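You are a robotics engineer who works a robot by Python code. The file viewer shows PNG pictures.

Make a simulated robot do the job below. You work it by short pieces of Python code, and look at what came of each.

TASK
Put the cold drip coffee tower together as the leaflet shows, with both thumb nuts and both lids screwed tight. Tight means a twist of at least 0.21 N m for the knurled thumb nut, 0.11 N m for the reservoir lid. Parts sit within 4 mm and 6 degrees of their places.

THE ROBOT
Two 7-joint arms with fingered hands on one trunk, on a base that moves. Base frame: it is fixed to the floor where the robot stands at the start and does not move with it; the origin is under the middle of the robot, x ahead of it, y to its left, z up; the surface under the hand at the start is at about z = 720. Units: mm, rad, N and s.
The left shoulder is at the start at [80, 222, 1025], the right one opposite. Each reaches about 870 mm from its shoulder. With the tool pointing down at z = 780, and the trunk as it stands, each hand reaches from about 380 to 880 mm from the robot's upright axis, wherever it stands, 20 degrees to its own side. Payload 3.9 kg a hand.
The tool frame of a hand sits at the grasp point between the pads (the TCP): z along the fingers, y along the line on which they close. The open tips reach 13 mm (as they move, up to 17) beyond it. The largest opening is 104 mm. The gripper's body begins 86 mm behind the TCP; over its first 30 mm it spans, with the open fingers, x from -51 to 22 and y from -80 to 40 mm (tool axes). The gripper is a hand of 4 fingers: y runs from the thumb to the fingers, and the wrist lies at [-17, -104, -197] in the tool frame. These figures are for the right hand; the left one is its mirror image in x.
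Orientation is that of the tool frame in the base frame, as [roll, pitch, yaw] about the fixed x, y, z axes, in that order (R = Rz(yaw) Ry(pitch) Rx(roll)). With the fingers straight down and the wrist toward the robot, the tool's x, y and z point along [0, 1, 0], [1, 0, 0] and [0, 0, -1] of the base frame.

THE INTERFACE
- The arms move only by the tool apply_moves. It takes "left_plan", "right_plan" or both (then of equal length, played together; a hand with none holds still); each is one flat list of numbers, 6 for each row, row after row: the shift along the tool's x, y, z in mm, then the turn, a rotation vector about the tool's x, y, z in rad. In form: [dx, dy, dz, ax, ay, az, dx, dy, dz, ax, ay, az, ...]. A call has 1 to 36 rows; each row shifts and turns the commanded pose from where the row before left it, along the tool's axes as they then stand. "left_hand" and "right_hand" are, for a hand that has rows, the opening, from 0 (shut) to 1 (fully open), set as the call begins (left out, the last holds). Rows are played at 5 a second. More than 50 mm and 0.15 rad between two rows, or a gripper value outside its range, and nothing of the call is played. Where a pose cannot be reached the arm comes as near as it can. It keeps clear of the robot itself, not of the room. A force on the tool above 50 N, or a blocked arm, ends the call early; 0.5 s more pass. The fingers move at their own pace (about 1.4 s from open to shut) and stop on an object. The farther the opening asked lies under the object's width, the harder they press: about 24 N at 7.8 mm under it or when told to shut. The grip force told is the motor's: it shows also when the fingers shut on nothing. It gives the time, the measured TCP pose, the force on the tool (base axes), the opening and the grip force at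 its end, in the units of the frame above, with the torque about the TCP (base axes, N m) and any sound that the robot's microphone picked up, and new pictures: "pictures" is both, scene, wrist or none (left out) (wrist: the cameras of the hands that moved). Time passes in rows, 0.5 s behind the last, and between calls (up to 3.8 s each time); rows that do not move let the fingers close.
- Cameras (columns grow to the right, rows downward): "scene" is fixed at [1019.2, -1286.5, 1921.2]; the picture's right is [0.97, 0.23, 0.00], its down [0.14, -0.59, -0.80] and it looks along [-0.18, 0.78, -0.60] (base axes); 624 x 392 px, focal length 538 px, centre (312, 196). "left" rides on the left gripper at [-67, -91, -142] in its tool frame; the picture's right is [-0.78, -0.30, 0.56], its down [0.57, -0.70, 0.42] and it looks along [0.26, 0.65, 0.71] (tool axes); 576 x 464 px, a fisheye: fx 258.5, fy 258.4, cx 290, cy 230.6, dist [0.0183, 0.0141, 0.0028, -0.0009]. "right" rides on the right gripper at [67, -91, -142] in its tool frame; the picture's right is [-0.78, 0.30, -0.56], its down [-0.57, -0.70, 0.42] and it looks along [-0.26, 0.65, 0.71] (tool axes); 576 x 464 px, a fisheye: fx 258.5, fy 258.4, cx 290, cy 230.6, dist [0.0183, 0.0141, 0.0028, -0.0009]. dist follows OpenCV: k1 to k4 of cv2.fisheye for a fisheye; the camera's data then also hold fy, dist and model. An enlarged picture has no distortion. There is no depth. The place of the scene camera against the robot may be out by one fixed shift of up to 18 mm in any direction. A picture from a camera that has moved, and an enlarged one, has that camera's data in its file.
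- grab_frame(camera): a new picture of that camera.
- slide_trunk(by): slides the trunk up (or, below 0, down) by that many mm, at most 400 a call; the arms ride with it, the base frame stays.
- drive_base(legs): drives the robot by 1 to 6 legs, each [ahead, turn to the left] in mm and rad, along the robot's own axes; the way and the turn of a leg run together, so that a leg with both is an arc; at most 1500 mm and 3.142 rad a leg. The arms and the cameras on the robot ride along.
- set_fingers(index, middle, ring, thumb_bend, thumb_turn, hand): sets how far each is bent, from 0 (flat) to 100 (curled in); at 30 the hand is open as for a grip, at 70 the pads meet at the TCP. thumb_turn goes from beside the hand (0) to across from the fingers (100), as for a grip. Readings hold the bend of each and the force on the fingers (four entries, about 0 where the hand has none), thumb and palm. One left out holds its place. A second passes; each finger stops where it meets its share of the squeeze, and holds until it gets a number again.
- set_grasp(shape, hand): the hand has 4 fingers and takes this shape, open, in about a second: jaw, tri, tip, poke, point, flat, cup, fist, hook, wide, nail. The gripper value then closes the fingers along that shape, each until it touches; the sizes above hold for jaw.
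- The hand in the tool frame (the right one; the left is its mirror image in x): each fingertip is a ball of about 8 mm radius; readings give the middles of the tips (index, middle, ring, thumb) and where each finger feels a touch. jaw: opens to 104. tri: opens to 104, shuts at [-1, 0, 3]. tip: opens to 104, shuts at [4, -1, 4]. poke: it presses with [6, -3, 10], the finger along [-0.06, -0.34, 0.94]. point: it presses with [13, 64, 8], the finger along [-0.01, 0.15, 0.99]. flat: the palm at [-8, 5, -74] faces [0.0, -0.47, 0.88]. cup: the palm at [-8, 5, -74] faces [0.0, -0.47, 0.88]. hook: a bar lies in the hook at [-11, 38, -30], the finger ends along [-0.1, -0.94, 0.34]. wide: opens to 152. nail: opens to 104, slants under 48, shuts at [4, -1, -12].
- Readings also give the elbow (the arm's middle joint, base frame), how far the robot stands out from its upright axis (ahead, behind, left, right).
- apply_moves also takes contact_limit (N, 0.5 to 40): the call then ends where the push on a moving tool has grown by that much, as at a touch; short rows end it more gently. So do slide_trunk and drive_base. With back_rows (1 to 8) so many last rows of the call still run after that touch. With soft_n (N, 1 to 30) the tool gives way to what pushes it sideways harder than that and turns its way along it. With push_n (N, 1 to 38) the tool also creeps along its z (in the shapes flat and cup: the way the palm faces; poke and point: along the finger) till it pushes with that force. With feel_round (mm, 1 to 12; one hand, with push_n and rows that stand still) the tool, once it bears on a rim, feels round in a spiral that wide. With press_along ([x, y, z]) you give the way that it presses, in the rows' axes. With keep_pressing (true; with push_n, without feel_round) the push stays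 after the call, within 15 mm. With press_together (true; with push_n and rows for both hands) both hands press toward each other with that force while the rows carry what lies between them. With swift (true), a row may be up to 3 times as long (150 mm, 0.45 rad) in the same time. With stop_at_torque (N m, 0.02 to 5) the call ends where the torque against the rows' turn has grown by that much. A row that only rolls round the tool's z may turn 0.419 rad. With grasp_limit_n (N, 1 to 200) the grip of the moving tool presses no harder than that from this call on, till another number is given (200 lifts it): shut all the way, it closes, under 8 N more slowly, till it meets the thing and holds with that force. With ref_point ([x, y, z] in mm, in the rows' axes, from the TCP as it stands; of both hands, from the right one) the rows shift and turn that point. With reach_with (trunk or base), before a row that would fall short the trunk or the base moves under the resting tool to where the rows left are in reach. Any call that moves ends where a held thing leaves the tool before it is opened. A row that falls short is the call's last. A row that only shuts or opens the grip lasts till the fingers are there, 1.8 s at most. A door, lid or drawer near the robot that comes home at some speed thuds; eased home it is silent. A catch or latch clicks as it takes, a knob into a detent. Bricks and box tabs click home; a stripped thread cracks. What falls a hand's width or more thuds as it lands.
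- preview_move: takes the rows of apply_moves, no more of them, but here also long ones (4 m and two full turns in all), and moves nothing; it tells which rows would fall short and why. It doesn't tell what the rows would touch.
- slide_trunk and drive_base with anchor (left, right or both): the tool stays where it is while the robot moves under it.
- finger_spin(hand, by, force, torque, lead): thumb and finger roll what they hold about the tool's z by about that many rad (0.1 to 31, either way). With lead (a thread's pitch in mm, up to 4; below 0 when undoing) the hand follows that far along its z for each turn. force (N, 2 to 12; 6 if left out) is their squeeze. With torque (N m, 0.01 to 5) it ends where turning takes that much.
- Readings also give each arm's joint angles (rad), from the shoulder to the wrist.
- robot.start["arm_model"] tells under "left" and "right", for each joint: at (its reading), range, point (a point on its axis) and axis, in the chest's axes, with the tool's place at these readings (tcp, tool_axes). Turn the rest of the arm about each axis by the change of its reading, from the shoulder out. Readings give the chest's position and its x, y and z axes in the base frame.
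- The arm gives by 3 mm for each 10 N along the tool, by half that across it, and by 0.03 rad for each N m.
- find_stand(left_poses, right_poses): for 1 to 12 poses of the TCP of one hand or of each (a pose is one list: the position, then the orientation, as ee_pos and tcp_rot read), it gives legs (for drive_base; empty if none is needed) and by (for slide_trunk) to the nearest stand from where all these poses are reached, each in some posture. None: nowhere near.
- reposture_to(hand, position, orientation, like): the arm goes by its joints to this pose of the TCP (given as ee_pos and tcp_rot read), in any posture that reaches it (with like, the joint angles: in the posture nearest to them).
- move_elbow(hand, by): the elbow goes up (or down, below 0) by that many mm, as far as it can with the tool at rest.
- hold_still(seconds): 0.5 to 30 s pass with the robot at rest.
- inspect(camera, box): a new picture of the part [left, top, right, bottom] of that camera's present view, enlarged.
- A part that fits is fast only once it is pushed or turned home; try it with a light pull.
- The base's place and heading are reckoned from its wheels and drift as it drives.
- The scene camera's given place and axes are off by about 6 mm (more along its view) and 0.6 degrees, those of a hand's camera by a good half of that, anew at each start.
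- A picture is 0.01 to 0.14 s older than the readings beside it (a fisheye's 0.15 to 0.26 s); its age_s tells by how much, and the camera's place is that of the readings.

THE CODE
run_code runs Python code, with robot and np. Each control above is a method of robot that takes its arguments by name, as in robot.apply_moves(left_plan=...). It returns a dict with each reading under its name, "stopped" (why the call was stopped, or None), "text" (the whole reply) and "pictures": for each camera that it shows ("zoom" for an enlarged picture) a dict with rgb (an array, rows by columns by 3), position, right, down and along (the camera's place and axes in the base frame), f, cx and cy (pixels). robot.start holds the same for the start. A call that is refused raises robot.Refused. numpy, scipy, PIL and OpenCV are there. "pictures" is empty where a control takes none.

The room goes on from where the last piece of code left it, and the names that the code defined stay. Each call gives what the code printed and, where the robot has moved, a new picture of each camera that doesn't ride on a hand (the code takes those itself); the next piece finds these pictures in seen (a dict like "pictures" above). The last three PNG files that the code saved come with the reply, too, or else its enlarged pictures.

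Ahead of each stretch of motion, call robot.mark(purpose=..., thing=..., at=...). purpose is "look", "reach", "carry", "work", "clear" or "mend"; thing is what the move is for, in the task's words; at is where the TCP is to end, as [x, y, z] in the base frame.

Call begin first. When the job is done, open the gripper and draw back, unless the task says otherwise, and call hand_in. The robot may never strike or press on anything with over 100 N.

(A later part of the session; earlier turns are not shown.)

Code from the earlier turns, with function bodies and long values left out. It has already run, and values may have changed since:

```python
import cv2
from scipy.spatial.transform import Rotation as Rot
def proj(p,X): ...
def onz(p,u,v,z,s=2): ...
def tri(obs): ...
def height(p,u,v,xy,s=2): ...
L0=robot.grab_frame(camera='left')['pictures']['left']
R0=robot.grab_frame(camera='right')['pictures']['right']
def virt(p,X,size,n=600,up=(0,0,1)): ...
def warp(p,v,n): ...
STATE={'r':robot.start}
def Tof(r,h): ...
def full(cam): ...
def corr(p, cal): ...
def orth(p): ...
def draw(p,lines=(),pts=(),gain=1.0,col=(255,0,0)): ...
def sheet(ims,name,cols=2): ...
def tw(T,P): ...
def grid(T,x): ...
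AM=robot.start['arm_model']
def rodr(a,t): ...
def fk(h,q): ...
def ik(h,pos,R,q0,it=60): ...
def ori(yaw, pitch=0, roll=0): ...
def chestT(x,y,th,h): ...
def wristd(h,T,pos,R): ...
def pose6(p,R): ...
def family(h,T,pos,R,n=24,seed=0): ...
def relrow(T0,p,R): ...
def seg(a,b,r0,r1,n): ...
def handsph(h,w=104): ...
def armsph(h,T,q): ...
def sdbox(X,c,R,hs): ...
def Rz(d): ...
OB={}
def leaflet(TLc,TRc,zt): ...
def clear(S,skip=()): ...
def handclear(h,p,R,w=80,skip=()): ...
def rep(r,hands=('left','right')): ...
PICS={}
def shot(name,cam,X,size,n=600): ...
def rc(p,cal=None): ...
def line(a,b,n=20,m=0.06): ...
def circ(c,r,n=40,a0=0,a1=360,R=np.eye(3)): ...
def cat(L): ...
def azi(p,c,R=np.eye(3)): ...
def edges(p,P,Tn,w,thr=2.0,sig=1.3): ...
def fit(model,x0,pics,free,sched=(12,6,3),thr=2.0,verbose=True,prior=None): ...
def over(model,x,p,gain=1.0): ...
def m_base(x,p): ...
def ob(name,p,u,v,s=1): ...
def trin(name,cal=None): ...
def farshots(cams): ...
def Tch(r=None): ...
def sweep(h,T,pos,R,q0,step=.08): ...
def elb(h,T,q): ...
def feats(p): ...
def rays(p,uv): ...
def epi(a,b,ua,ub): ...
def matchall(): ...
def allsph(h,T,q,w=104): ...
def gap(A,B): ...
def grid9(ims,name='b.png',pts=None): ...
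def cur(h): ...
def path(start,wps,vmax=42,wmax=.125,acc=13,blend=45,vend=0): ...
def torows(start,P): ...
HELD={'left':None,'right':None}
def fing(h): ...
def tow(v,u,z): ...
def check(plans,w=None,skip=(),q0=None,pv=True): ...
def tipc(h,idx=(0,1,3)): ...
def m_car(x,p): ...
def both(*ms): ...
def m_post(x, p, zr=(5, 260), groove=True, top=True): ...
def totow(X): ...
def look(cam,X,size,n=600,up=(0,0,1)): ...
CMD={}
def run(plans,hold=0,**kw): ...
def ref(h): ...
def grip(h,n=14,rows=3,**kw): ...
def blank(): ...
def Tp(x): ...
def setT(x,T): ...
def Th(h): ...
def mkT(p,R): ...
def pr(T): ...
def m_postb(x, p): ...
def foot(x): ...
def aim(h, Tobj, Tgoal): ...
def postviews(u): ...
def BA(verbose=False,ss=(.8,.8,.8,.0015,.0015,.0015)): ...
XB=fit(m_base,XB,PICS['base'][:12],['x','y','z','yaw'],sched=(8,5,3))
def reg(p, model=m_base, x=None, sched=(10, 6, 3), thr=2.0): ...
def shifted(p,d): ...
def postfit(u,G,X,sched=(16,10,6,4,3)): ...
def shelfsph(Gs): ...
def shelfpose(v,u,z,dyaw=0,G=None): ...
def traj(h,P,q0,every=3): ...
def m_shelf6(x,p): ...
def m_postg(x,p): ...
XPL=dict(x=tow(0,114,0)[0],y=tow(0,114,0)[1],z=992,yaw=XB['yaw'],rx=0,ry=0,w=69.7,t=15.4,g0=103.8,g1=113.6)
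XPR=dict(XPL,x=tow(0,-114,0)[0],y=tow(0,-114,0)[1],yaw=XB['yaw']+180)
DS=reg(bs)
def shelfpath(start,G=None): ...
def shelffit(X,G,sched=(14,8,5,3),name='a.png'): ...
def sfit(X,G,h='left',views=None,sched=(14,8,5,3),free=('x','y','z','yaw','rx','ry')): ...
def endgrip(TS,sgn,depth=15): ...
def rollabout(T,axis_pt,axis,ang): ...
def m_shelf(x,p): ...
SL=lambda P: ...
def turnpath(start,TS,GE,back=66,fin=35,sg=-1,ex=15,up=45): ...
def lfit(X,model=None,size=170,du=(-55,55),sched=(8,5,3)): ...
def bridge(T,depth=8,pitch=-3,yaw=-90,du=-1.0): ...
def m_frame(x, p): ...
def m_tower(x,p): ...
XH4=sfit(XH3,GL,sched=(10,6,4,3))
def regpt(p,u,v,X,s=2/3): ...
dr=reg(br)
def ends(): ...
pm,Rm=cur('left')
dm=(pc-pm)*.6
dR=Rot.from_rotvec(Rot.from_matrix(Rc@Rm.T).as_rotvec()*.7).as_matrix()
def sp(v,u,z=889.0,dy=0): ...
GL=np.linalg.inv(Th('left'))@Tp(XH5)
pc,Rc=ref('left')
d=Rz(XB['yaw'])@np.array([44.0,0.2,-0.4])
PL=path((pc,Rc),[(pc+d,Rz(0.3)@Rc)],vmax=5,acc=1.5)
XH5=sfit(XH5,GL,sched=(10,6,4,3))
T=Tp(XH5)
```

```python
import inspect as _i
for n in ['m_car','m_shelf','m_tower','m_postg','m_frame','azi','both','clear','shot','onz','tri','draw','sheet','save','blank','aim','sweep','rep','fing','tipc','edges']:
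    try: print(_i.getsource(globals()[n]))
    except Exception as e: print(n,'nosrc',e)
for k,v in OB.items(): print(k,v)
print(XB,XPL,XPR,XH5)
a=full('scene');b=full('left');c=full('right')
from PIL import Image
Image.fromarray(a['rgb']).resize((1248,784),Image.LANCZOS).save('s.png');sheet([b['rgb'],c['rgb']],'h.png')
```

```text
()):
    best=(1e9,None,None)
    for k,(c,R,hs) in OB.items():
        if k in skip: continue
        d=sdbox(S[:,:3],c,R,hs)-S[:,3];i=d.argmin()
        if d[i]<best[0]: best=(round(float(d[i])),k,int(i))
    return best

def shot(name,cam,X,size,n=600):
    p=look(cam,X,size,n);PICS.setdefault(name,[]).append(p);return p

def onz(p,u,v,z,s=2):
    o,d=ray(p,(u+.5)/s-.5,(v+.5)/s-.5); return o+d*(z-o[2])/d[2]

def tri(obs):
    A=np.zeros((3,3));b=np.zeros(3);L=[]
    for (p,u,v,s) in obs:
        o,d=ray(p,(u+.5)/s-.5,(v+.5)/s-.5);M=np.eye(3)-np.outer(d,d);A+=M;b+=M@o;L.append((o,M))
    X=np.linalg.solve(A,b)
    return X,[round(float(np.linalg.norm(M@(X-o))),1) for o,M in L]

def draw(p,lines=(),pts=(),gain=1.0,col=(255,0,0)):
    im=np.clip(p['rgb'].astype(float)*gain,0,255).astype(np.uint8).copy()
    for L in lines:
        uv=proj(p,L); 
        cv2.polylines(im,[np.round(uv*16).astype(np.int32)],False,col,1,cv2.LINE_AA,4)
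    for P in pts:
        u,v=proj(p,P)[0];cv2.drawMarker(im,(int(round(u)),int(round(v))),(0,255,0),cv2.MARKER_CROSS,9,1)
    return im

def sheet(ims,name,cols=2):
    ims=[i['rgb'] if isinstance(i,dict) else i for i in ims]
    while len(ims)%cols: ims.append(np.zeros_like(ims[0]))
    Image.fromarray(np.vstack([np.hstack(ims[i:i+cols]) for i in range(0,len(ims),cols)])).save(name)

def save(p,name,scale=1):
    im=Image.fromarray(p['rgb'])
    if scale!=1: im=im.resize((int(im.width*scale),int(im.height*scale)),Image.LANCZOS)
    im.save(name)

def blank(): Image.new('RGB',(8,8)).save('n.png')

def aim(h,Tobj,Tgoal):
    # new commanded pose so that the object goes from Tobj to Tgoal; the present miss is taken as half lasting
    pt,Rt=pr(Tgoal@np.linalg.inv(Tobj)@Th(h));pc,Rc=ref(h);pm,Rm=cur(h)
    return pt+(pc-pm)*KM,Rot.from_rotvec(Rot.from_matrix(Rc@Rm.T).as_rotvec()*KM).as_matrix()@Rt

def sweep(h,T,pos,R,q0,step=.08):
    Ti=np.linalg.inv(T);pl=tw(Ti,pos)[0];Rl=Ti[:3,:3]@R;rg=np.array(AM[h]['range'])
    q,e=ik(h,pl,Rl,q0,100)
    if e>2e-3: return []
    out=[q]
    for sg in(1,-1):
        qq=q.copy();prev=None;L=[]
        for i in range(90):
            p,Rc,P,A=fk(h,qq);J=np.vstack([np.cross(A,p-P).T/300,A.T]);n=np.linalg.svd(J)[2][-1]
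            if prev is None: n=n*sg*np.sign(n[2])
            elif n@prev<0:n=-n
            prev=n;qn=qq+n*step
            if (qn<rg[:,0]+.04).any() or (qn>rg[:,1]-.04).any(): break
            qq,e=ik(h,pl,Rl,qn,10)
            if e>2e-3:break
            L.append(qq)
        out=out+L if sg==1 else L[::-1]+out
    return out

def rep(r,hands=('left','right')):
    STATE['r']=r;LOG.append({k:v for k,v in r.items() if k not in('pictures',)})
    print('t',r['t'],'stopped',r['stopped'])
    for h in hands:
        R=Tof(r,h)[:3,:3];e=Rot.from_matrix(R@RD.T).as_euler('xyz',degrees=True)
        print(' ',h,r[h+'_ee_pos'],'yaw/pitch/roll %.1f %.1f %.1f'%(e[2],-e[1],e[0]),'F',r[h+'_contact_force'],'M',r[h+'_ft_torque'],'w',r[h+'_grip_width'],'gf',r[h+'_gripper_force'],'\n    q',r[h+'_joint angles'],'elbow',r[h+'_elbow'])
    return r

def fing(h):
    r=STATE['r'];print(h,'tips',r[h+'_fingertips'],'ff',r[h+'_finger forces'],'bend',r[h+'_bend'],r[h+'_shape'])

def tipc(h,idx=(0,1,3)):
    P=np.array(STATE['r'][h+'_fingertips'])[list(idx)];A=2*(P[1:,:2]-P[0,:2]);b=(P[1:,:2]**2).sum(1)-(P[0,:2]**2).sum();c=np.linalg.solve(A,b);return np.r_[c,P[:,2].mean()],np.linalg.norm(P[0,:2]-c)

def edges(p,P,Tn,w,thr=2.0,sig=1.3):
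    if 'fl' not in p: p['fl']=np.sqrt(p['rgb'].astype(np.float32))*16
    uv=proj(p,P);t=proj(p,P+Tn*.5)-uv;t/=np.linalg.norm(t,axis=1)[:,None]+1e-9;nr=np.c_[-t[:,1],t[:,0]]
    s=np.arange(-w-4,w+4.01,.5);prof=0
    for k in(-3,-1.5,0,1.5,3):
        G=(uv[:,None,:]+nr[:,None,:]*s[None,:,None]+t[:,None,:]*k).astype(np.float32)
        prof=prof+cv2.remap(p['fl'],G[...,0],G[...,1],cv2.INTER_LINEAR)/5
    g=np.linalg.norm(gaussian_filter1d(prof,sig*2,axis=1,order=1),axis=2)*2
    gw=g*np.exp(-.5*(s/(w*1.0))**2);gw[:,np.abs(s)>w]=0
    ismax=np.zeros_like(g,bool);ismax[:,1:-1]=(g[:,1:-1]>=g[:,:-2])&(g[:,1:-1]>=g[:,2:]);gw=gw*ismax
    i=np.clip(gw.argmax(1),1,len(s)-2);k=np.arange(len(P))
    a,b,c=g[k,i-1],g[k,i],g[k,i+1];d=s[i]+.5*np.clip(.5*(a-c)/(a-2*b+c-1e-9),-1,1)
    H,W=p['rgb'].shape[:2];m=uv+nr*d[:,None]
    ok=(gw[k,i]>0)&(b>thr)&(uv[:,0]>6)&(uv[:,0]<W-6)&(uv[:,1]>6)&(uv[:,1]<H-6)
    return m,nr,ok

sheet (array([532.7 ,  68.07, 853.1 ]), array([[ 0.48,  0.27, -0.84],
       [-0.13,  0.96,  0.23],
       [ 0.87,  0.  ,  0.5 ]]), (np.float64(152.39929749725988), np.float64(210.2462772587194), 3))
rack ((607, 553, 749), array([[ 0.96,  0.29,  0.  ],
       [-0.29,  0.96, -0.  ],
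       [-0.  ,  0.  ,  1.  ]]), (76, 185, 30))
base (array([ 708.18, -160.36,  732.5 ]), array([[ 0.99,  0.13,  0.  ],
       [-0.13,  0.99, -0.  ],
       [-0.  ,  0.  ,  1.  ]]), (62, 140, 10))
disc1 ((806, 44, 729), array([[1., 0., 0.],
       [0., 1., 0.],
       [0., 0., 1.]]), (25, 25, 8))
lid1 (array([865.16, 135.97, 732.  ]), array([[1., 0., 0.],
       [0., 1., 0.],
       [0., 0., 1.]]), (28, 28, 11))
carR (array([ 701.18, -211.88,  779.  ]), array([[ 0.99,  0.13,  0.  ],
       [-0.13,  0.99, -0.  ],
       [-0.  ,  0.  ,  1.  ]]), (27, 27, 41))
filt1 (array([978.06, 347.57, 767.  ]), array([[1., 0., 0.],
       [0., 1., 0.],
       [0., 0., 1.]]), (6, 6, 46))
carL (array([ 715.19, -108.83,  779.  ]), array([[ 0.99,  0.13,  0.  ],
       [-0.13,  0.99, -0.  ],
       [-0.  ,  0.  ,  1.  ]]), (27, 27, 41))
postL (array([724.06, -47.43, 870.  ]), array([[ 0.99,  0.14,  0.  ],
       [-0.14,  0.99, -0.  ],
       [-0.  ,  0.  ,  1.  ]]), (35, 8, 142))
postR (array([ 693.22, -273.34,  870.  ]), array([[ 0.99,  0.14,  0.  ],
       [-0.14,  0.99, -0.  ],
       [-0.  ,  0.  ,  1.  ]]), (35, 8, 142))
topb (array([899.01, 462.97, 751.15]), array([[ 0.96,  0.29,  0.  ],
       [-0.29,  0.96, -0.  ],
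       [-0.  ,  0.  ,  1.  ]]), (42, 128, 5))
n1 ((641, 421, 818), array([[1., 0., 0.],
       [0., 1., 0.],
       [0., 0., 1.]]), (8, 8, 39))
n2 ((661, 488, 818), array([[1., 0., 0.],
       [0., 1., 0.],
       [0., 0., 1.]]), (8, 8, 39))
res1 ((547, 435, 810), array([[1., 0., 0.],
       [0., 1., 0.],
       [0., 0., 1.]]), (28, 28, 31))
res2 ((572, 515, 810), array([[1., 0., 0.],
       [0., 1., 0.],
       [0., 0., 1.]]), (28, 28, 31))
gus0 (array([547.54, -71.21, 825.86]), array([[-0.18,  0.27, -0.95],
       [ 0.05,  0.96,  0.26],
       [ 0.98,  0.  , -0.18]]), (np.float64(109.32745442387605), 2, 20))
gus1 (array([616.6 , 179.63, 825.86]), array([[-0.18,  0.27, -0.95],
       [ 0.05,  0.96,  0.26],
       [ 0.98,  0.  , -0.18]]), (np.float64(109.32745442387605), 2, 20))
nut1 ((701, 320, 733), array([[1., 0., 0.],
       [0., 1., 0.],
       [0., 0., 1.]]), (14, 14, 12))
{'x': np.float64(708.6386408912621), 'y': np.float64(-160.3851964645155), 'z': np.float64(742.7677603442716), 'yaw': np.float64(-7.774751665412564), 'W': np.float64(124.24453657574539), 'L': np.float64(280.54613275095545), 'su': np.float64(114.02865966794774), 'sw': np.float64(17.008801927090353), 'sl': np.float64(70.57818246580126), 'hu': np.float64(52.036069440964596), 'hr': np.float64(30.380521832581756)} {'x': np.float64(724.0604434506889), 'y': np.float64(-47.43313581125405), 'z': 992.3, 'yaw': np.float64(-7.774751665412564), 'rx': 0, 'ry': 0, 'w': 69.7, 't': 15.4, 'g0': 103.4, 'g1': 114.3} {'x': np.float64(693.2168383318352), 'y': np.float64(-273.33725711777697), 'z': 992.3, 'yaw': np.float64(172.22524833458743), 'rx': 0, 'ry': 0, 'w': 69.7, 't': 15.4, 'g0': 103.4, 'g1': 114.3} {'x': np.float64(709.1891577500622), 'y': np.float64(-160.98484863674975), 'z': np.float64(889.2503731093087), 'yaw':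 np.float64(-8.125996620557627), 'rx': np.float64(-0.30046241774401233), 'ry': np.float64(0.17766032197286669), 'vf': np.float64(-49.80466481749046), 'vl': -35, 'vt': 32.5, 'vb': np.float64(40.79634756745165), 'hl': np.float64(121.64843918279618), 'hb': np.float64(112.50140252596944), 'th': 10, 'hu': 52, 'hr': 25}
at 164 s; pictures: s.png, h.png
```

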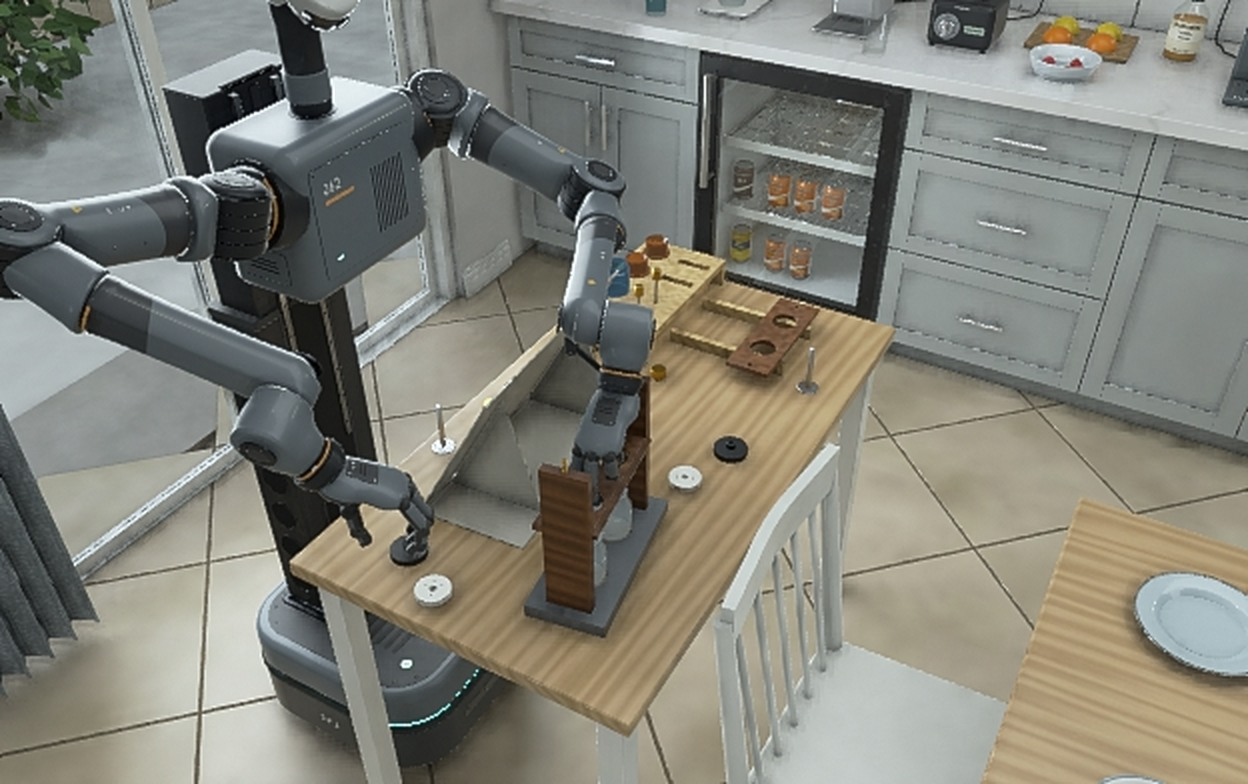

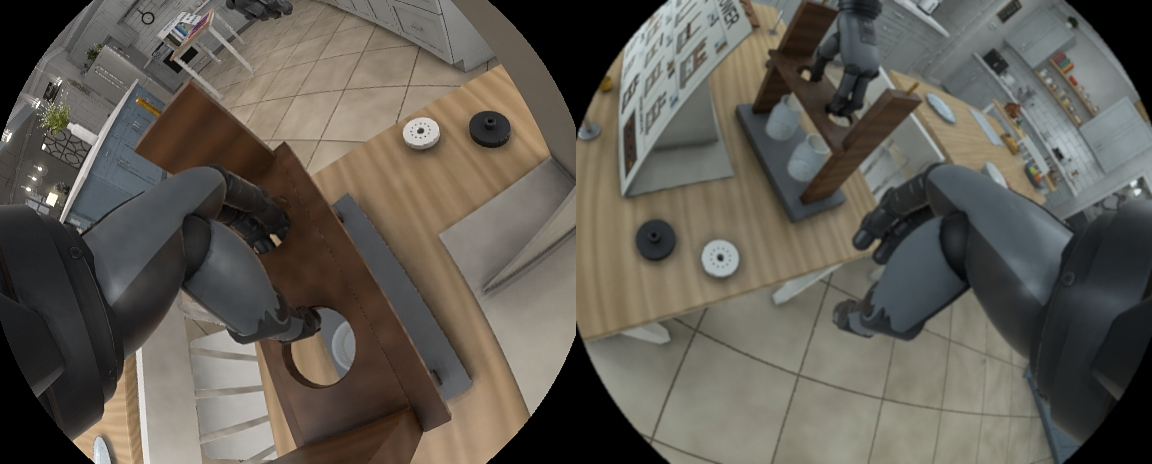

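```python
print({k:len(v) for k,v in PICS.items()})
a=look('scene',(610,600,810),200);b=look('scene',(580,480,810),260)
sheet([a,b],'a.png')
print(STATE['r']['left_fingertips'],STATE['r']['left_grip_width'])
```

```text
{'base': 13, 'disc1': 8, 'lid1': 8, 'filt1': 7, 'carB': 3, 'far_plate': 7, 'far_basket': 6, 'far_kitchen': 3, 'far_coffee': 2, 'post2top': 5, 'post1top': 4, 'disc2': 5, 'rack': 2, 'carA': 4, 'hand': 3, 'screw': 3, 'tb': 3, 'nut1': 4, 'put1': 3, 'put2': 3, 'shelf': 4}
[[-10.3, 34.8, 3.8], [11.3, 34.3, 3.5], [29.5, -4.5, -64.6], [-0.6, -34.5, 3.0]] 50.4
at 164 s; pictures: a.png
```

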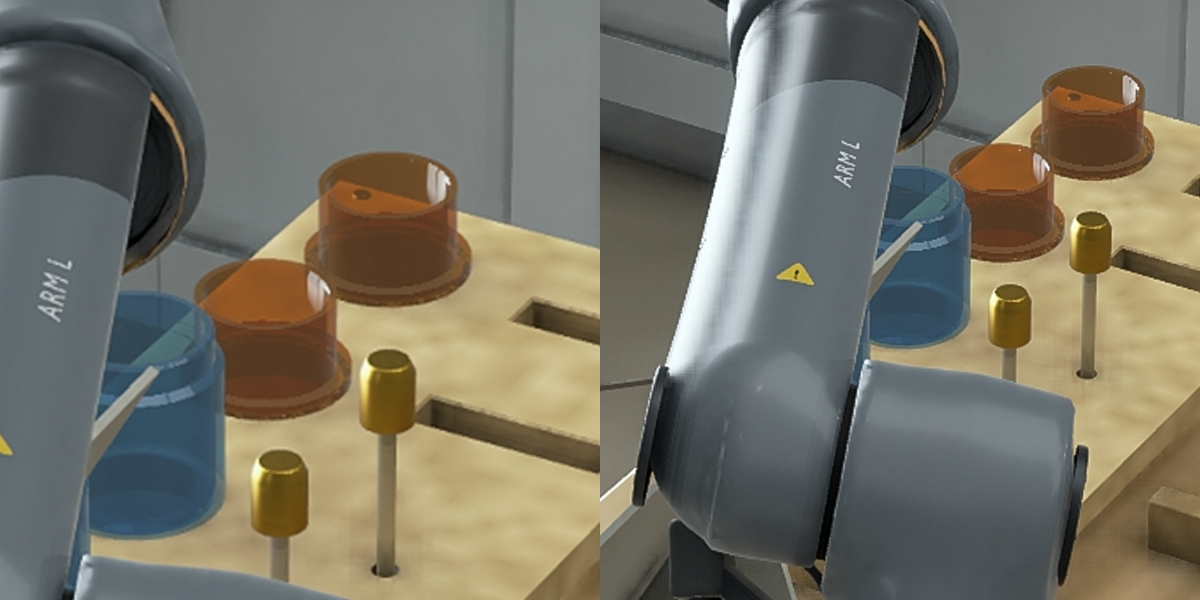

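```python
import os
print(sorted(os.listdir('.')))
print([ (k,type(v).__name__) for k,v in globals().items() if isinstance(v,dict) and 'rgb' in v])
ims=[cv2.resize(p['rgb'],(600,600)) for p in PICS['rack']]
sheet(ims,'a.png')
```

```text
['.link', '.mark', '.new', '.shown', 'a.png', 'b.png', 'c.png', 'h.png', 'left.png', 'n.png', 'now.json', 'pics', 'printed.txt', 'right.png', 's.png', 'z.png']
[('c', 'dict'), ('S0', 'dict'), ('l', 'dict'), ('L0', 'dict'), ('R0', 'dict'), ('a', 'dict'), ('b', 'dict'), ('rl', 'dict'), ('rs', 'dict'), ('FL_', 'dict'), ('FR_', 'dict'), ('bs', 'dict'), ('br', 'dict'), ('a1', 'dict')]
at 164 s; pictures: a.png
```

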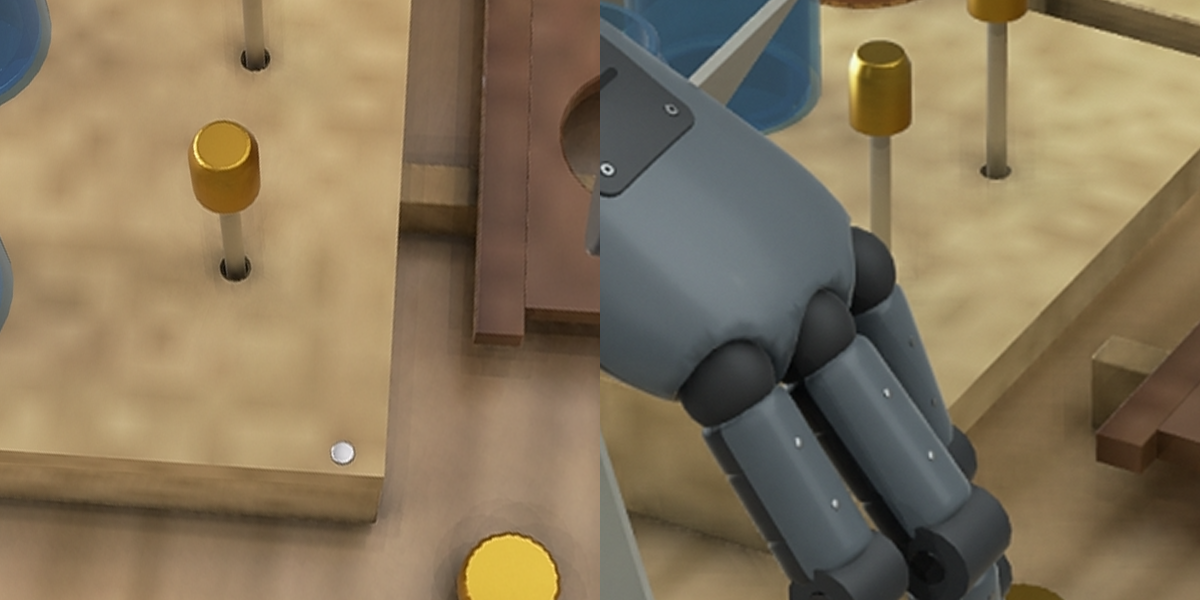

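```python
print(sorted(os.listdir('pics'))[:40],len(os.listdir('pics')))
c_,R_,hs_=OB['sheet']
# rectify the leaflet from the start pictures
def rect(p,sc=3):
    q=rc(p) if 'P0' in p else p
    a=np.linspace(hs_[0],-hs_[0],int(2*hs_[0]*sc));b=np.linspace(hs_[1],-hs_[1],int(2*hs_[1]*sc))
    A,B=np.meshgrid(a,b,indexing='ij');X=c_+A.reshape(-1,1)*R_[:,0]+B.reshape(-1,1)*R_[:,1]
    uv=proj(q,X).reshape(A.shape+(2,)).astype(np.float32)
    return cv2.remap(p['rgb'],uv[...,0],uv[...,1],cv2.INTER_CUBIC)
for k in['L0','R0']:
    p=globals()[k];print(k,p['rgb'].shape,p['position'])
sheet([L0['rgb'],R0['rgb']],'a.png')
```

```text
['000_left.json', '000_left.png', '000_right.json', '000_right.png', '000_scene.json', '000_scene.png', '001_scene.json', '001_scene.png', '002_left.json', '002_left.png', '003_right.json', '003_right.png', '004_zoom.json', '004_zoom.png', '005_zoom.json', '005_zoom.png', '006_zoom.json', '006_zoom.png', '007_zoom.json', '007_zoom.png', '008_zoom.json', '008_zoom.png', '009_zoom.json', '009_zoom.png', '010_zoom.json', '010_zoom.png', '011_zoom.json', '011_zoom.png', '012_zoom.json', '012_zoom.png', '013_zoom.json', '013_zoom.png', '014_zoom.json', '014_zoom.png', '015_zoom.json', '015_zoom.png', '016_zoom.json', '016_zoom.png', '017_zoom.json', '017_zoom.png'] 1020
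L0 (464, 576, 3) [ 374.4  275.7 1213.6]
R0 (464, 576, 3) [ 489.2    5.6 1213. ]
at 164 s; pictures: a.png
```

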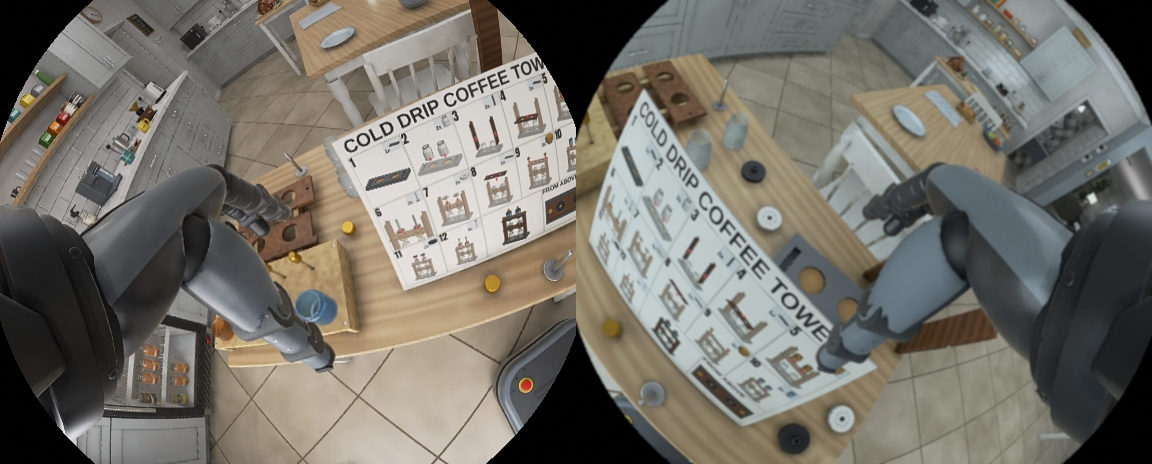

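```python
ims=[]
for i in range(4,28):
    f='pics/%03d_zoom.png'%i
    if os.path.exists(f):
        im=np.array(Image.open(f).convert('RGB'));im=cv2.resize(im,(300,240));cv2.putText(im,str(i),(5,20),0,.7,(255,0,0),2);ims.append(im)
sheet(ims,'a.png',6)
```

```text
at 164 s; pictures: a.png
```

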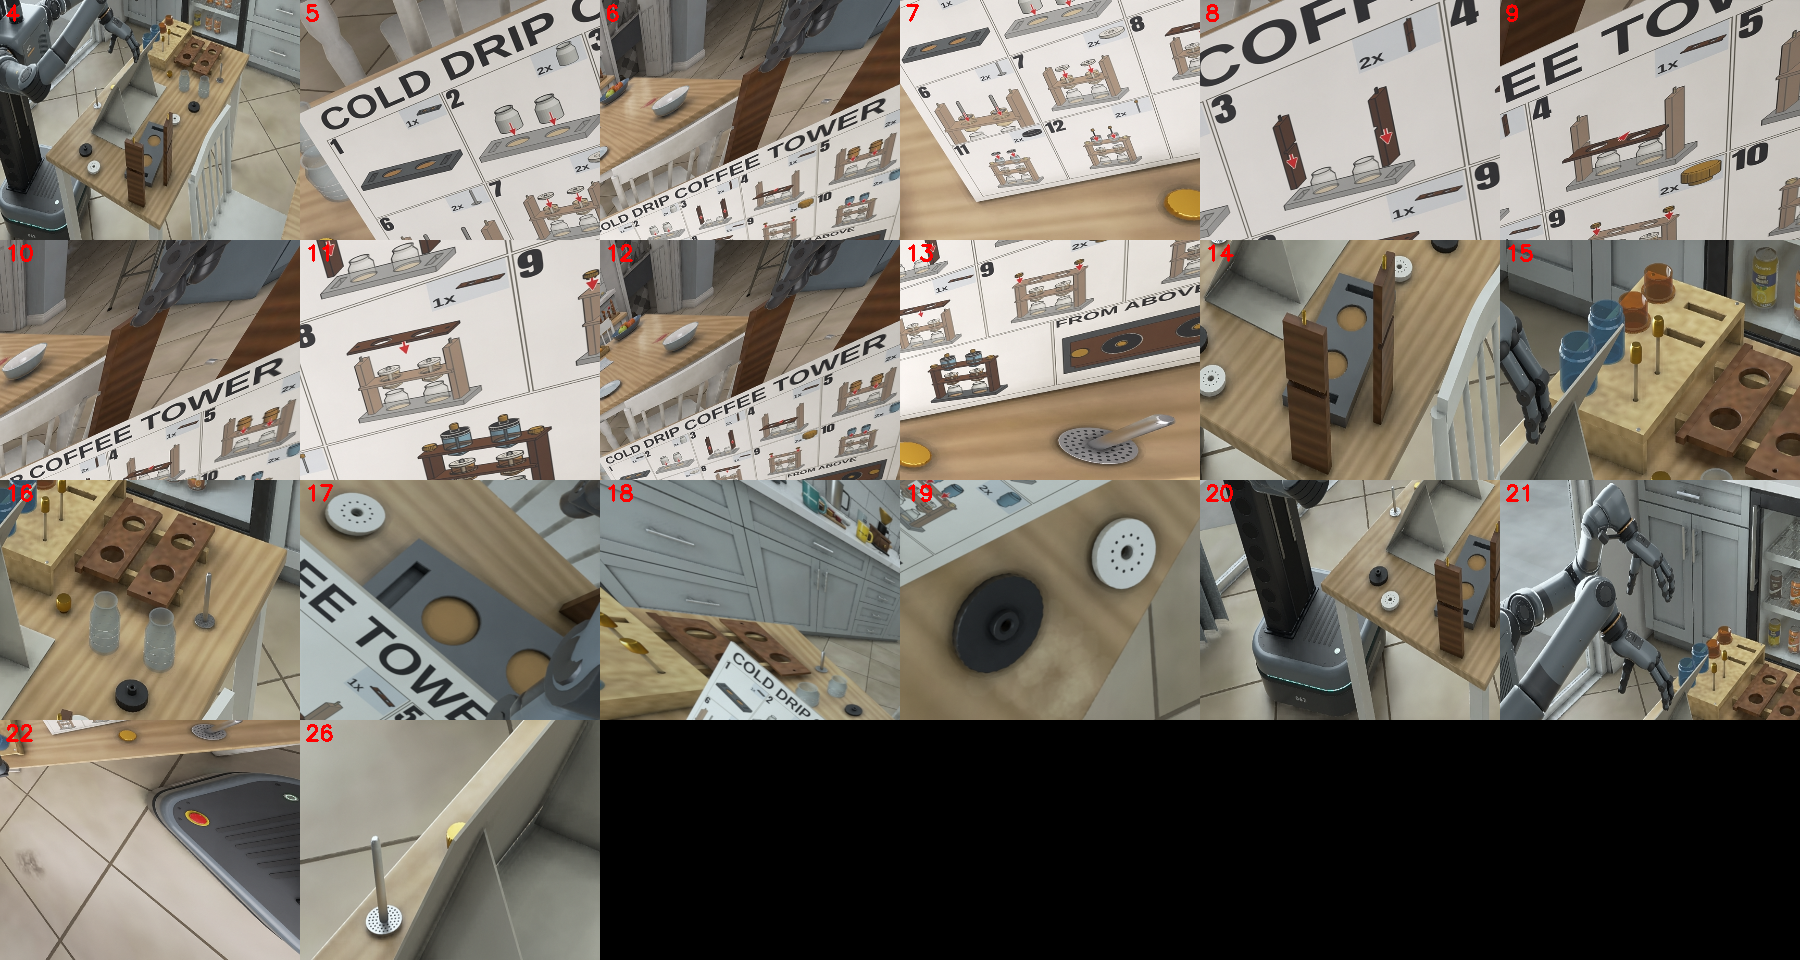

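```python
a=np.array(Image.open('pics/006_zoom.png').convert('RGB'));b=np.array(Image.open('pics/007_zoom.png').convert('RGB'));c2=np.array(Image.open('pics/013_zoom.png').convert('RGB'));d=np.array(Image.open('pics/011_zoom.png').convert('RGB'))
print(a.shape,b.shape,c2.shape,d.shape)
f=lambda im,x0,y0,x1,y1:cv2.resize(im[int(y0*im.shape[0]):int(y1*im.shape[0]),int(x0*im.shape[1]):int(x1*im.shape[1])],(600,480),interpolation=cv2.INTER_CUBIC)
sheet([f(a,.62,.5,1,.85),f(b,0,.05,.8,.75),f(c2,0,.35,.45,.75),f(d,0,.3,1,1)],'a.png')
```

```text
(576, 576, 3) (576, 576, 3) (576, 576, 3) (576, 576, 3)
at 164 s; pictures: a.png
```

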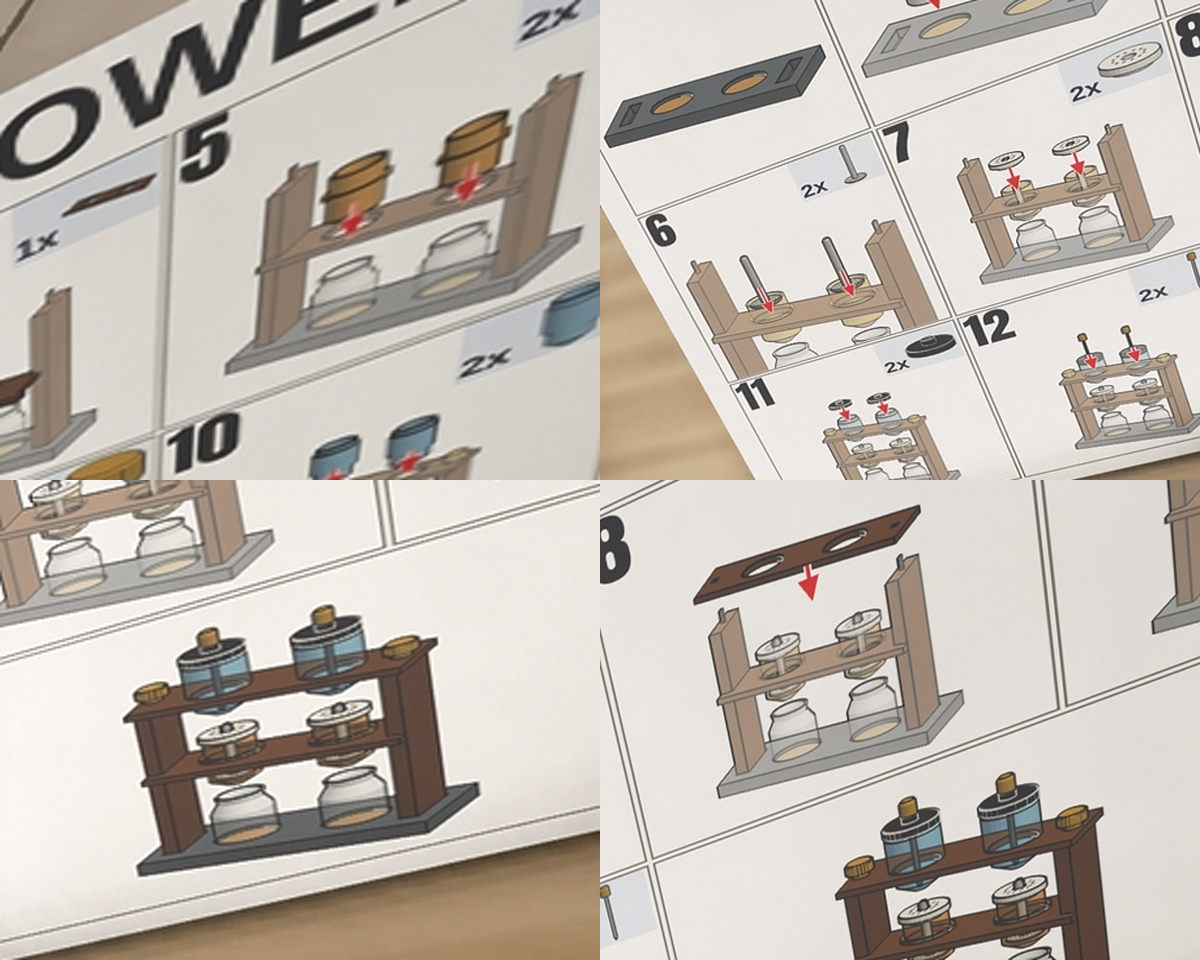

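```python
def sil(p,c,R,r,z0,z1,n=10):
    a=azi(p,c,R);D=np.linalg.norm((R.T@(p['position']-c))[:2]);L=[]
    if D<=r*1.05: return L
    al=np.degrees(np.arccos(r/D))
    for s in(-1,1):
        d=np.array([np.cos(np.radians(a+s*al)),np.sin(np.radians(a+s*al)),0])*r;L.append(line(c+R@(d+[0,0,z0]),c+R@(d+[0,0,z1]),n))
    return L
def RXY(x): return Rot.from_rotvec([np.radians(x.get('rx',0)),np.radians(x.get('ry',0)),0]).as_matrix()
def m_cup(x,p):
    R=RXY(x);c=np.array([x['x'],x['y'],x['z']]);a=azi(p,c,R)
    L=[circ(c+R@[0,0,x['H']],x['r'],24,a+80,a+280,R=R),circ(c+R@[0,0,x['H']],x['r'],16,a-70,a+70,R=R),circ(c,x['rf'],24,a-85,a+85,R=R)]+sil(p,c,R,x['r'],12,x['H']-2,6)
    return cat(L)
pa=shifted(look('scene',(610,620,800),150),DS)
print(onz(pa,300,300,779,1))
XC2=dict(x=625,y=663,z=779,H=33,r=23,rf=27,rx=0,ry=0);XC1=dict(XC2,x=600,y=580)
sheet([over(m_cup,XC2,pa),over(m_cup,XC1,pa)],'a.png')
```

```text
[603.15 655.1  779.  ]
at 164 s; pictures: a.png
```

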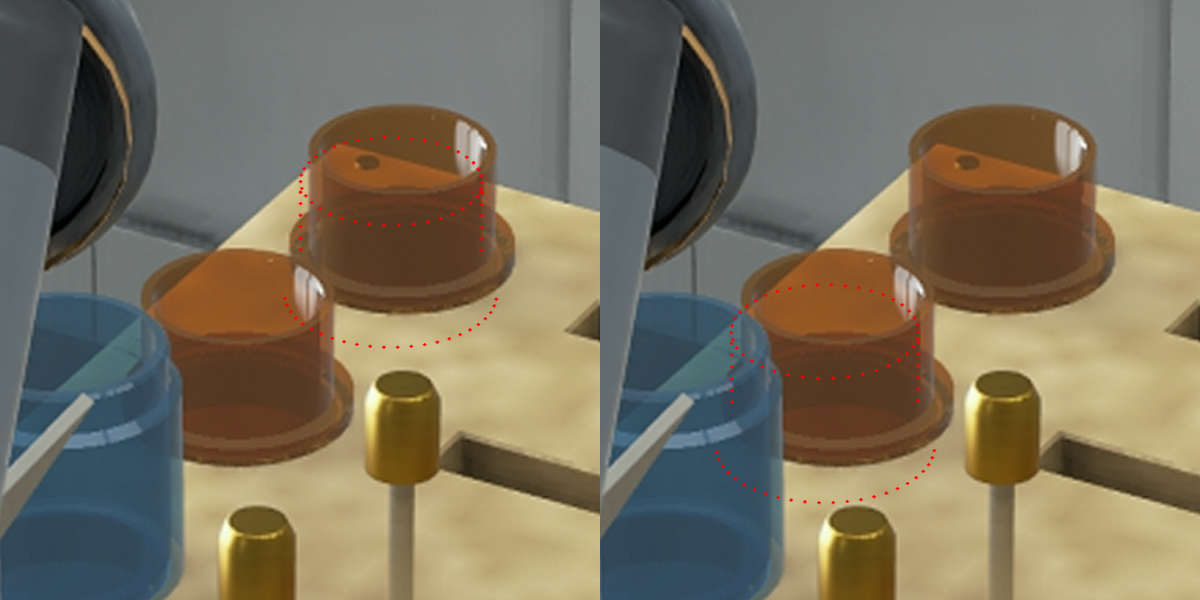

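```python
XC2.update(x=624,y=682,r=24,rf=28.5,H=31);XC1.update(x=599,y=599,r=24,rf=28.5,H=31)
XC2=fit(m_cup,XC2,[pa],['x','y','H','r','rf'],sched=(8,5,3));XC1=fit(m_cup,dict(XC1,H=XC2['H'],r=XC2['r'],rf=XC2['rf']),[pa],['x','y'],sched=(8,5,3))
sheet([over(m_cup,XC2,pa),over(m_cup,XC1,pa)],'a.png')
```

```text
{'x': 624.07, 'y': 681.98, 'H': 31.78, 'r': 23.84, 'rf': 29.03} n [72] med 0.18
{'x': 598.92, 'y': 599.47} n [68] med 0.26
at 164 s; pictures: a.png
```

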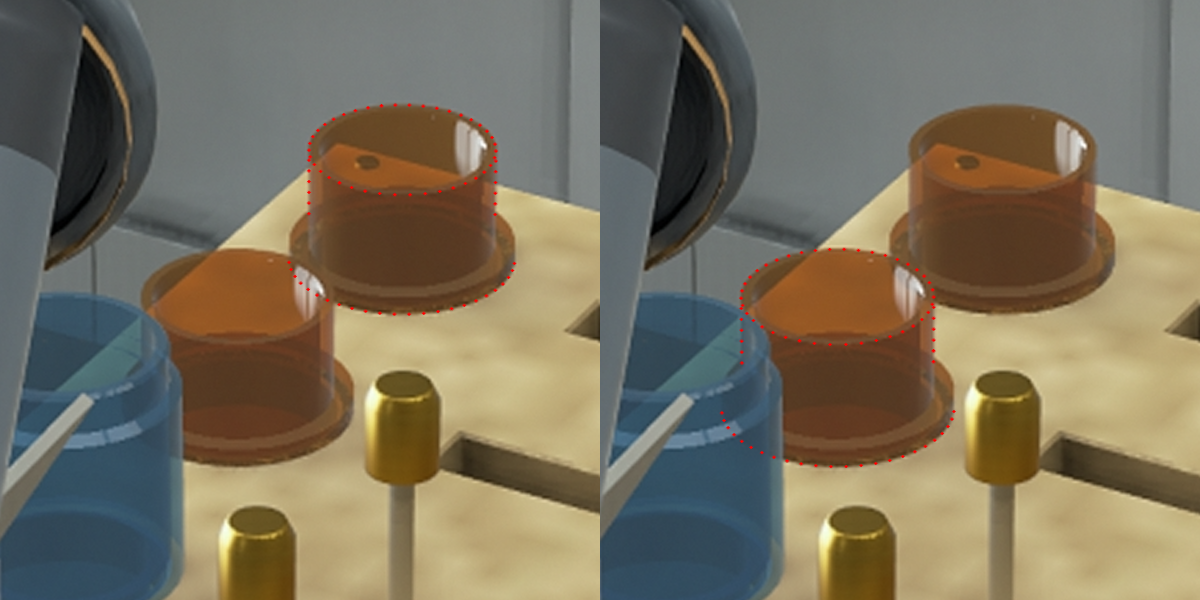

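```python
I3=np.eye(3);RT=Rz(XB['yaw'])
OB['shelf']=(tow(-4,0,883.5),RT,(45,112,5))
OB['cup1']=((599,599.5,795),I3,(22,22,16));OB['cup2']=((624,682,795),I3,(22,22,16))
OB['res1']=((549,434,810),Rz(-17),(27,27,31));OB['res2']=((574,517,810),Rz(-17),(27,27,31))
HELD['left']=None;CMD.pop('left',None)
p0,R0_=cur('left')
for yaw in(-17,0,15):
    print('yaw',yaw)
    P=path((p0,R0_),[(p0+[0,0,135],None,50),((760,120,1030),ori(-50,0),120),((690,470,960),ori(yaw-5,0),100),((599,599.5,865),ori(yaw,0))])
    q=check({'left':P},w={'left':70},skip=('shelf',))
    P2=path(P[-1],[((599,599.5,799),None)])
    check({'left':P2},w={'left':70},skip=('cup1',),q0=q)
```

```text
yaw -17
rows 26 {('left', 'hand'): (1, 'postL', 42, 'row 8'), ('left', 'arm'): (42, 'postL', 15, 'row 1')} between arms 206
   left end q [ 1.46  2.41 -2.3   1.89  2.5  -0.35 -1.09] elbow [ 282.  546. 1314.] limit margin 0.11
   every row is in reach
rows 5 {('left', 'hand'): (8, 'rack', 26, 'row 5'), ('left', 'arm'): (167, 'res2', 15, 'row 3'), ('left', 'ik'): (0, 'row 5')} between arms 318
   left end q [ 1.75  2.27 -2.54  1.69  2.83 -0.31 -1.46] elbow [ 324.  555. 1290.] limit margin 0.03
yaw 0
rows 26 {('left', 'hand'): (1, 'postL', 42, 'row 8'), ('left', 'arm'): (42, 'postL', 15, 'row 1'), ('left', 'ik'): (0, 'row 26')} between arms 206
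   left end q [ 1.47  2.48 -2.54  1.96  0.35  0.06  1.12] elbow [ 257.  542. 1307.] limit margin 0.03
   every row is in reach
rows 5 {('left', 'hand'): (8, 'rack', 26, 'row 5'), ('left', 'arm'): (202, 'res2', 15, 'row 1'), ('left', 'ik'): (0, 'row 5')} between arms 317
   left end q [ 1.8   2.54 -2.54  1.97  0.81 -0.12  0.49] elbow [ 256.  547. 1261.] limit margin 0.03
yaw 15
rows 26 {('left', 'hand'): (1, 'postL', 42, 'row 8'), ('left', 'arm'): (42, 'postL', 15, 'row 1'), ('left', 'ik'): (0, 'row 26')} between arms 206
   left end q [ 1.47  2.48 -2.54  1.9  -0.47 -0.04  2.15] elbow [ 256.  541. 1307.] limit margin 0.03
   every row is in reach
rows 5 {('left', 'hand'): (6, 'cup2', 25, 'row 4'), ('left', 'arm'): (193, 'res2', 15, 'row 4'), ('left', 'ik'): (0, 'row 5')} between arms 317
   left end q [ 1.82  2.54 -2.54  1.69 -1.43  0.1   2.97] elbow [ 257.  547. 1259.] limit margin 0.03
at 164 s; pictures: scene
```

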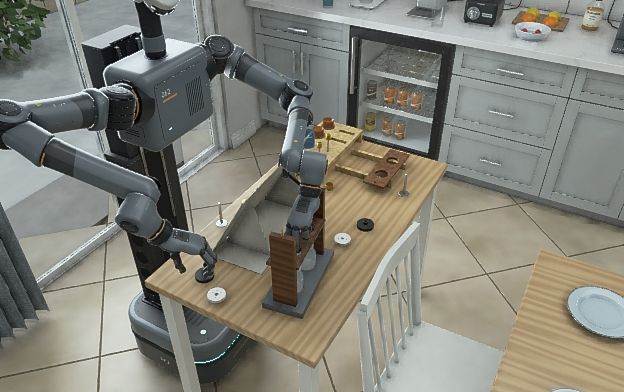

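```python
np.set_printoptions(precision=2,suppress=True,linewidth=200)
T=Tch();print(np.array(AM['left']['range']).T)
q0=np.array(STATE['r']['left_joint angles'])
for X in[(599,599.5,799),(624,682,799)]:
  for yaw in(-17,-40,-60):
    S=sweep('left',T,X,ori(yaw,0),np.array([.8,1.1,-1.2,1.7,1.6,-.6,-.6]))
    print(X,yaw,len(S))
    for q in S[::max(1,len(S)//8)]: print('   ',q,elb('left',T,q).round())
```

```text
[[-1.15 -0.4  -2.57  0.03 -2.86 -2.01 -3.  ]
 [ 2.97  2.57  2.57  2.51  2.86  2.01  3.  ]]
(599, 599.5, 799) -17 40
    [ 1.13  2.02 -2.5   1.84  1.25  0.43  0.29] [ 382.  548. 1312.]
    [ 0.84  2.   -2.22  1.85  1.3   0.45  0.27] [ 389.  547. 1314.]
    [ 0.56  1.99 -1.95  1.87  1.34  0.47  0.26] [ 394.  545. 1315.]
    [ 0.27  1.99 -1.67  1.87  1.38  0.48  0.25] [ 397.  544. 1316.]
    [-0.01  1.99 -1.39  1.87  1.42  0.5   0.25] [ 401.  543. 1317.]
    [-0.3   2.   -1.11  1.87  1.45  0.51  0.24] [ 405.  541. 1318.]
    [-0.58  2.01 -0.84  1.85  1.49  0.53  0.24] [ 410.  538. 1318.]
    [-0.87  2.04 -0.57  1.84  1.53  0.57  0.24] [ 419.  533. 1319.]
(599, 599.5, 799) -40 0
(599, 599.5, 799) -60 40
    [-0.78  1.65 -0.06  1.36  2.83 -0.88 -1.93] [ 361.  567. 1250.]
    [-0.84  1.5   0.14  1.4   2.57 -0.91 -1.78] [ 331.  572. 1228.]
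    [-0.82  1.33  0.29  1.45  2.29 -0.99 -1.64] [ 300.  571. 1194.]
    [-0.75  1.14  0.42  1.48  2.03 -1.12 -1.53] [ 276.  561. 1150.]
    [-0.64  0.94  0.54  1.51  1.78 -1.29 -1.46] [ 264.  540. 1100.]
    [-0.51  0.76  0.67  1.52  1.55 -1.47 -1.44] [ 268.  510. 1050.]
    [-0.35  0.6   0.82  1.52  1.32 -1.66 -1.47] [ 290.  474. 1009.]
    [-0.18  0.47  0.98  1.51  1.09 -1.84 -1.54] [325. 438. 981.]
(624, 682, 799) -17 99
    [ 0.93  1.8  -2.47  1.44  1.14  0.71  0.62] [ 430.  543. 1278.]
    [ 0.29  1.84 -1.76  1.46  1.04  0.66  0.67] [ 410.  551. 1275.]
    [-0.36  1.82 -1.06  1.43  0.96  0.62  0.72] [ 392.  557. 1271.]
    [-0.85  1.67 -0.41  1.35  0.62  0.55  0.92] [ 351.  568. 1252.]
    [-0.88  1.4  -0.08  1.21 -0.09  0.57  1.36] [ 300.  572. 1204.]
    [-0.75  1.11  0.25  1.09 -0.82  0.76  1.71] [ 268.  557. 1139.]
    [-0.53  0.8   0.69  1.05 -1.51  1.06  1.84] [ 268.  517. 1061.]
    [-0.22  0.54  1.2   1.09 -2.12  1.39  1.77] [316. 460. 996.]
    [ 0.17  0.43  1.71  1.19 -2.72  1.65  1.52] [404. 407. 978.]
(624, 682, 799) -40 72
    [-0.53  1.56 -0.23  1.05  2.83 -0.91 -1.74] [ 367.  567. 1216.]
    [-0.64  1.34  0.18  1.13  2.36 -0.97 -1.53] [ 326.  568. 1178.]
    [-0.55  1.05  0.5   1.2   1.86 -1.16 -1.36] [ 299.  549. 1112.]
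    [-0.33  0.78  0.81  1.22  1.39 -1.44 -1.34] [ 316.  507. 1042.]
    [-0.03  0.61  1.13  1.19  0.93 -1.7  -1.47] [ 374.  460. 1004.]
    [ 0.27  0.58  1.46  1.11  0.45 -1.84 -1.69] [ 446.  430. 1011.]
    [ 0.54  0.66  1.79  0.99 -0.05 -1.85 -1.94] [ 504.  423. 1050.]
    [ 0.75  0.82  2.15  0.88 -0.56 -1.74 -2.13] [ 536.  435. 1102.]
(624, 682, 799) -60 72
    [-0.08  1.53 -0.69  0.8   2.83 -1.21 -2.02] [ 411.  553. 1194.]
    [-0.32  1.41 -0.16  0.87  2.46 -1.24 -1.88] [ 380.  559. 1172.]
    [-0.36  1.19  0.29  0.94  2.   -1.37 -1.74] [ 353.  552. 1127.]
    [-0.23  0.94  0.66  0.97  1.5  -1.59 -1.69] [ 357.  523. 1071.]
    [ 0.01  0.78  1.01  0.94  1.   -1.81 -1.78] [ 399.  486. 1037.]
    [ 0.27  0.73  1.35  0.85  0.48 -1.92 -1.97] [ 454.  460. 1041.]
    [ 0.5   0.79  1.71  0.72 -0.05 -1.9  -2.16] [ 495.  454. 1072.]
    [ 0.66  0.91  2.1   0.6  -0.58 -1.8  -2.3 ] [ 515.  463. 1109.]
at 164 s; pictures: none, as the robot has not moved
```

```python
def showq(h,P,q0=None,ev=4):
    T=Tch();Ti=np.linalg.inv(T);q=np.array(STATE['r'][h+'_joint angles'] if q0 is None else q0)
    for i,(p,R) in enumerate(P):
        q,e=ik(h,tw(Ti,p)[0],Ti[:3,:3]@R,q,30)
        if i%ev==ev-1 or i==len(P)-1: print('    ',i+1,p.round(),q,elb(h,T,q).round())
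    return q
for yaw in(-50,-65):
    print('yaw',yaw)
    P=path((p0,R0_),[(p0+[0,0,70],None,40),(tow(95,10,1010),ori(-90,0),80),((790,200,960),ori(-70,0),120),((660,540,925),ori(yaw,0),80),((599,599.5,865),ori(yaw,0))])
    q=check({'left':P},w={'left':70},skip=('shelf',),pv=False);showq('left',P)
    P2=path(P[-1],[((599,599.5,799),None)])
    check({'left':P2},w={'left':66},skip=('cup1','rack'),q0=q)
```

```text
yaw -50
rows 27 {('left', 'hand'): (23, 'postL', 2, 'row 1'), ('left', 'arm'): (41, 'postL', 15, 'row 1'), ('left', 'ik'): (0, 'row 22')} between arms 210
   left end q [ 1.54  2.21 -2.38  1.57  2.83 -0.82 -1.79] elbow [ 340.  552. 1308.] limit margin 0.03
     4 [ 746. -163.  977.] [ 1.2   0.51 -1.04  1.44  1.45 -1.08 -0.33] [ 614.  251. 1162.]
     8 [799. -37. 993.] [ 1.05  0.85 -0.93  1.66  1.49 -1.06 -0.26] [ 602.  358. 1166.]
     12 [791. 127. 970.] [ 0.73  1.3  -0.78  1.94  1.6  -0.93 -0.31] [ 530.  481. 1189.]
     16 [756. 288. 951.] [ 0.33  1.8  -0.6   2.05  2.04 -0.64 -0.63] [ 438.  538. 1285.]
     20 [697. 443. 935.] [ 0.41  2.14 -1.02  1.92  2.83 -0.59 -1.39] [ 391.  525. 1364.]
     24 [627. 573. 892.] [ 1.28  2.19 -2.07  1.68  2.83 -0.77 -1.68] [ 346.  547. 1328.]
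     27 [599. 600. 865.] [ 1.54  2.21 -2.38  1.57  2.83 -0.82 -1.79] [ 340.  552. 1308.]
rows 5 {('left', 'hand'): (15, 'res2', 38, 'row 4'), ('left', 'arm'): (204, 'cup2', 15, 'row 2'), ('left', 'ik'): (0, 'row 5')} between arms 317
   left end q [ 1.8   2.16 -2.54  1.52  2.83 -0.73 -1.91] elbow [ 358.  553. 1296.] limit margin 0.03
yaw -65
rows 27 {('left', 'hand'): (20, 'res2', 42, 'row 27'), ('left', 'arm'): (41, 'postL', 15, 'row 1'), ('left', 'ik'): (0, 'row 25')} between arms 210
   left end q [ 1.67  2.11 -2.52  1.45  2.83 -0.99 -1.98] elbow [ 367.  551. 1303.] limit margin 0.03
     4 [ 746. -163.  977.] [ 1.2   0.51 -1.04  1.44  1.45 -1.08 -0.33] [ 614.  251. 1162.]
     8 [799. -37. 993.] [ 1.05  0.85 -0.93  1.66  1.49 -1.06 -0.26] [ 602.  358. 1166.]
     12 [791. 127. 970.] [ 0.73  1.3  -0.78  1.94  1.61 -0.93 -0.32] [ 530.  481. 1189.]
     16 [756. 288. 951.] [ 0.33  1.77 -0.59  2.02  2.08 -0.7  -0.72] [ 441.  539. 1278.]
     20 [697. 443. 935.] [ 0.31  2.09 -0.9   1.84  2.83 -0.74 -1.54] [ 402.  527. 1354.]
     24 [627. 573. 892.] [ 1.28  2.1  -2.08  1.57  2.83 -0.95 -1.88] [ 372.  546. 1322.]
     27 [599. 600. 865.] [ 1.67  2.11 -2.52  1.45  2.83 -0.99 -1.98] [ 367.  551. 1303.]
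rows 5 {('left', 'hand'): (6, 'res2', 38, 'row 4'), ('left', 'arm'): (146, 'cup2', 15, 'row 5'), ('left', 'ik'): (0, 'row 5')} between arms 318
   left end q [-0.6   1.71 -0.3   1.31  2.83 -0.94 -2.04] elbow [ 381.  562. 1254.] limit margin 0.03
at 164 s; pictures: none, as the robot has not moved
```

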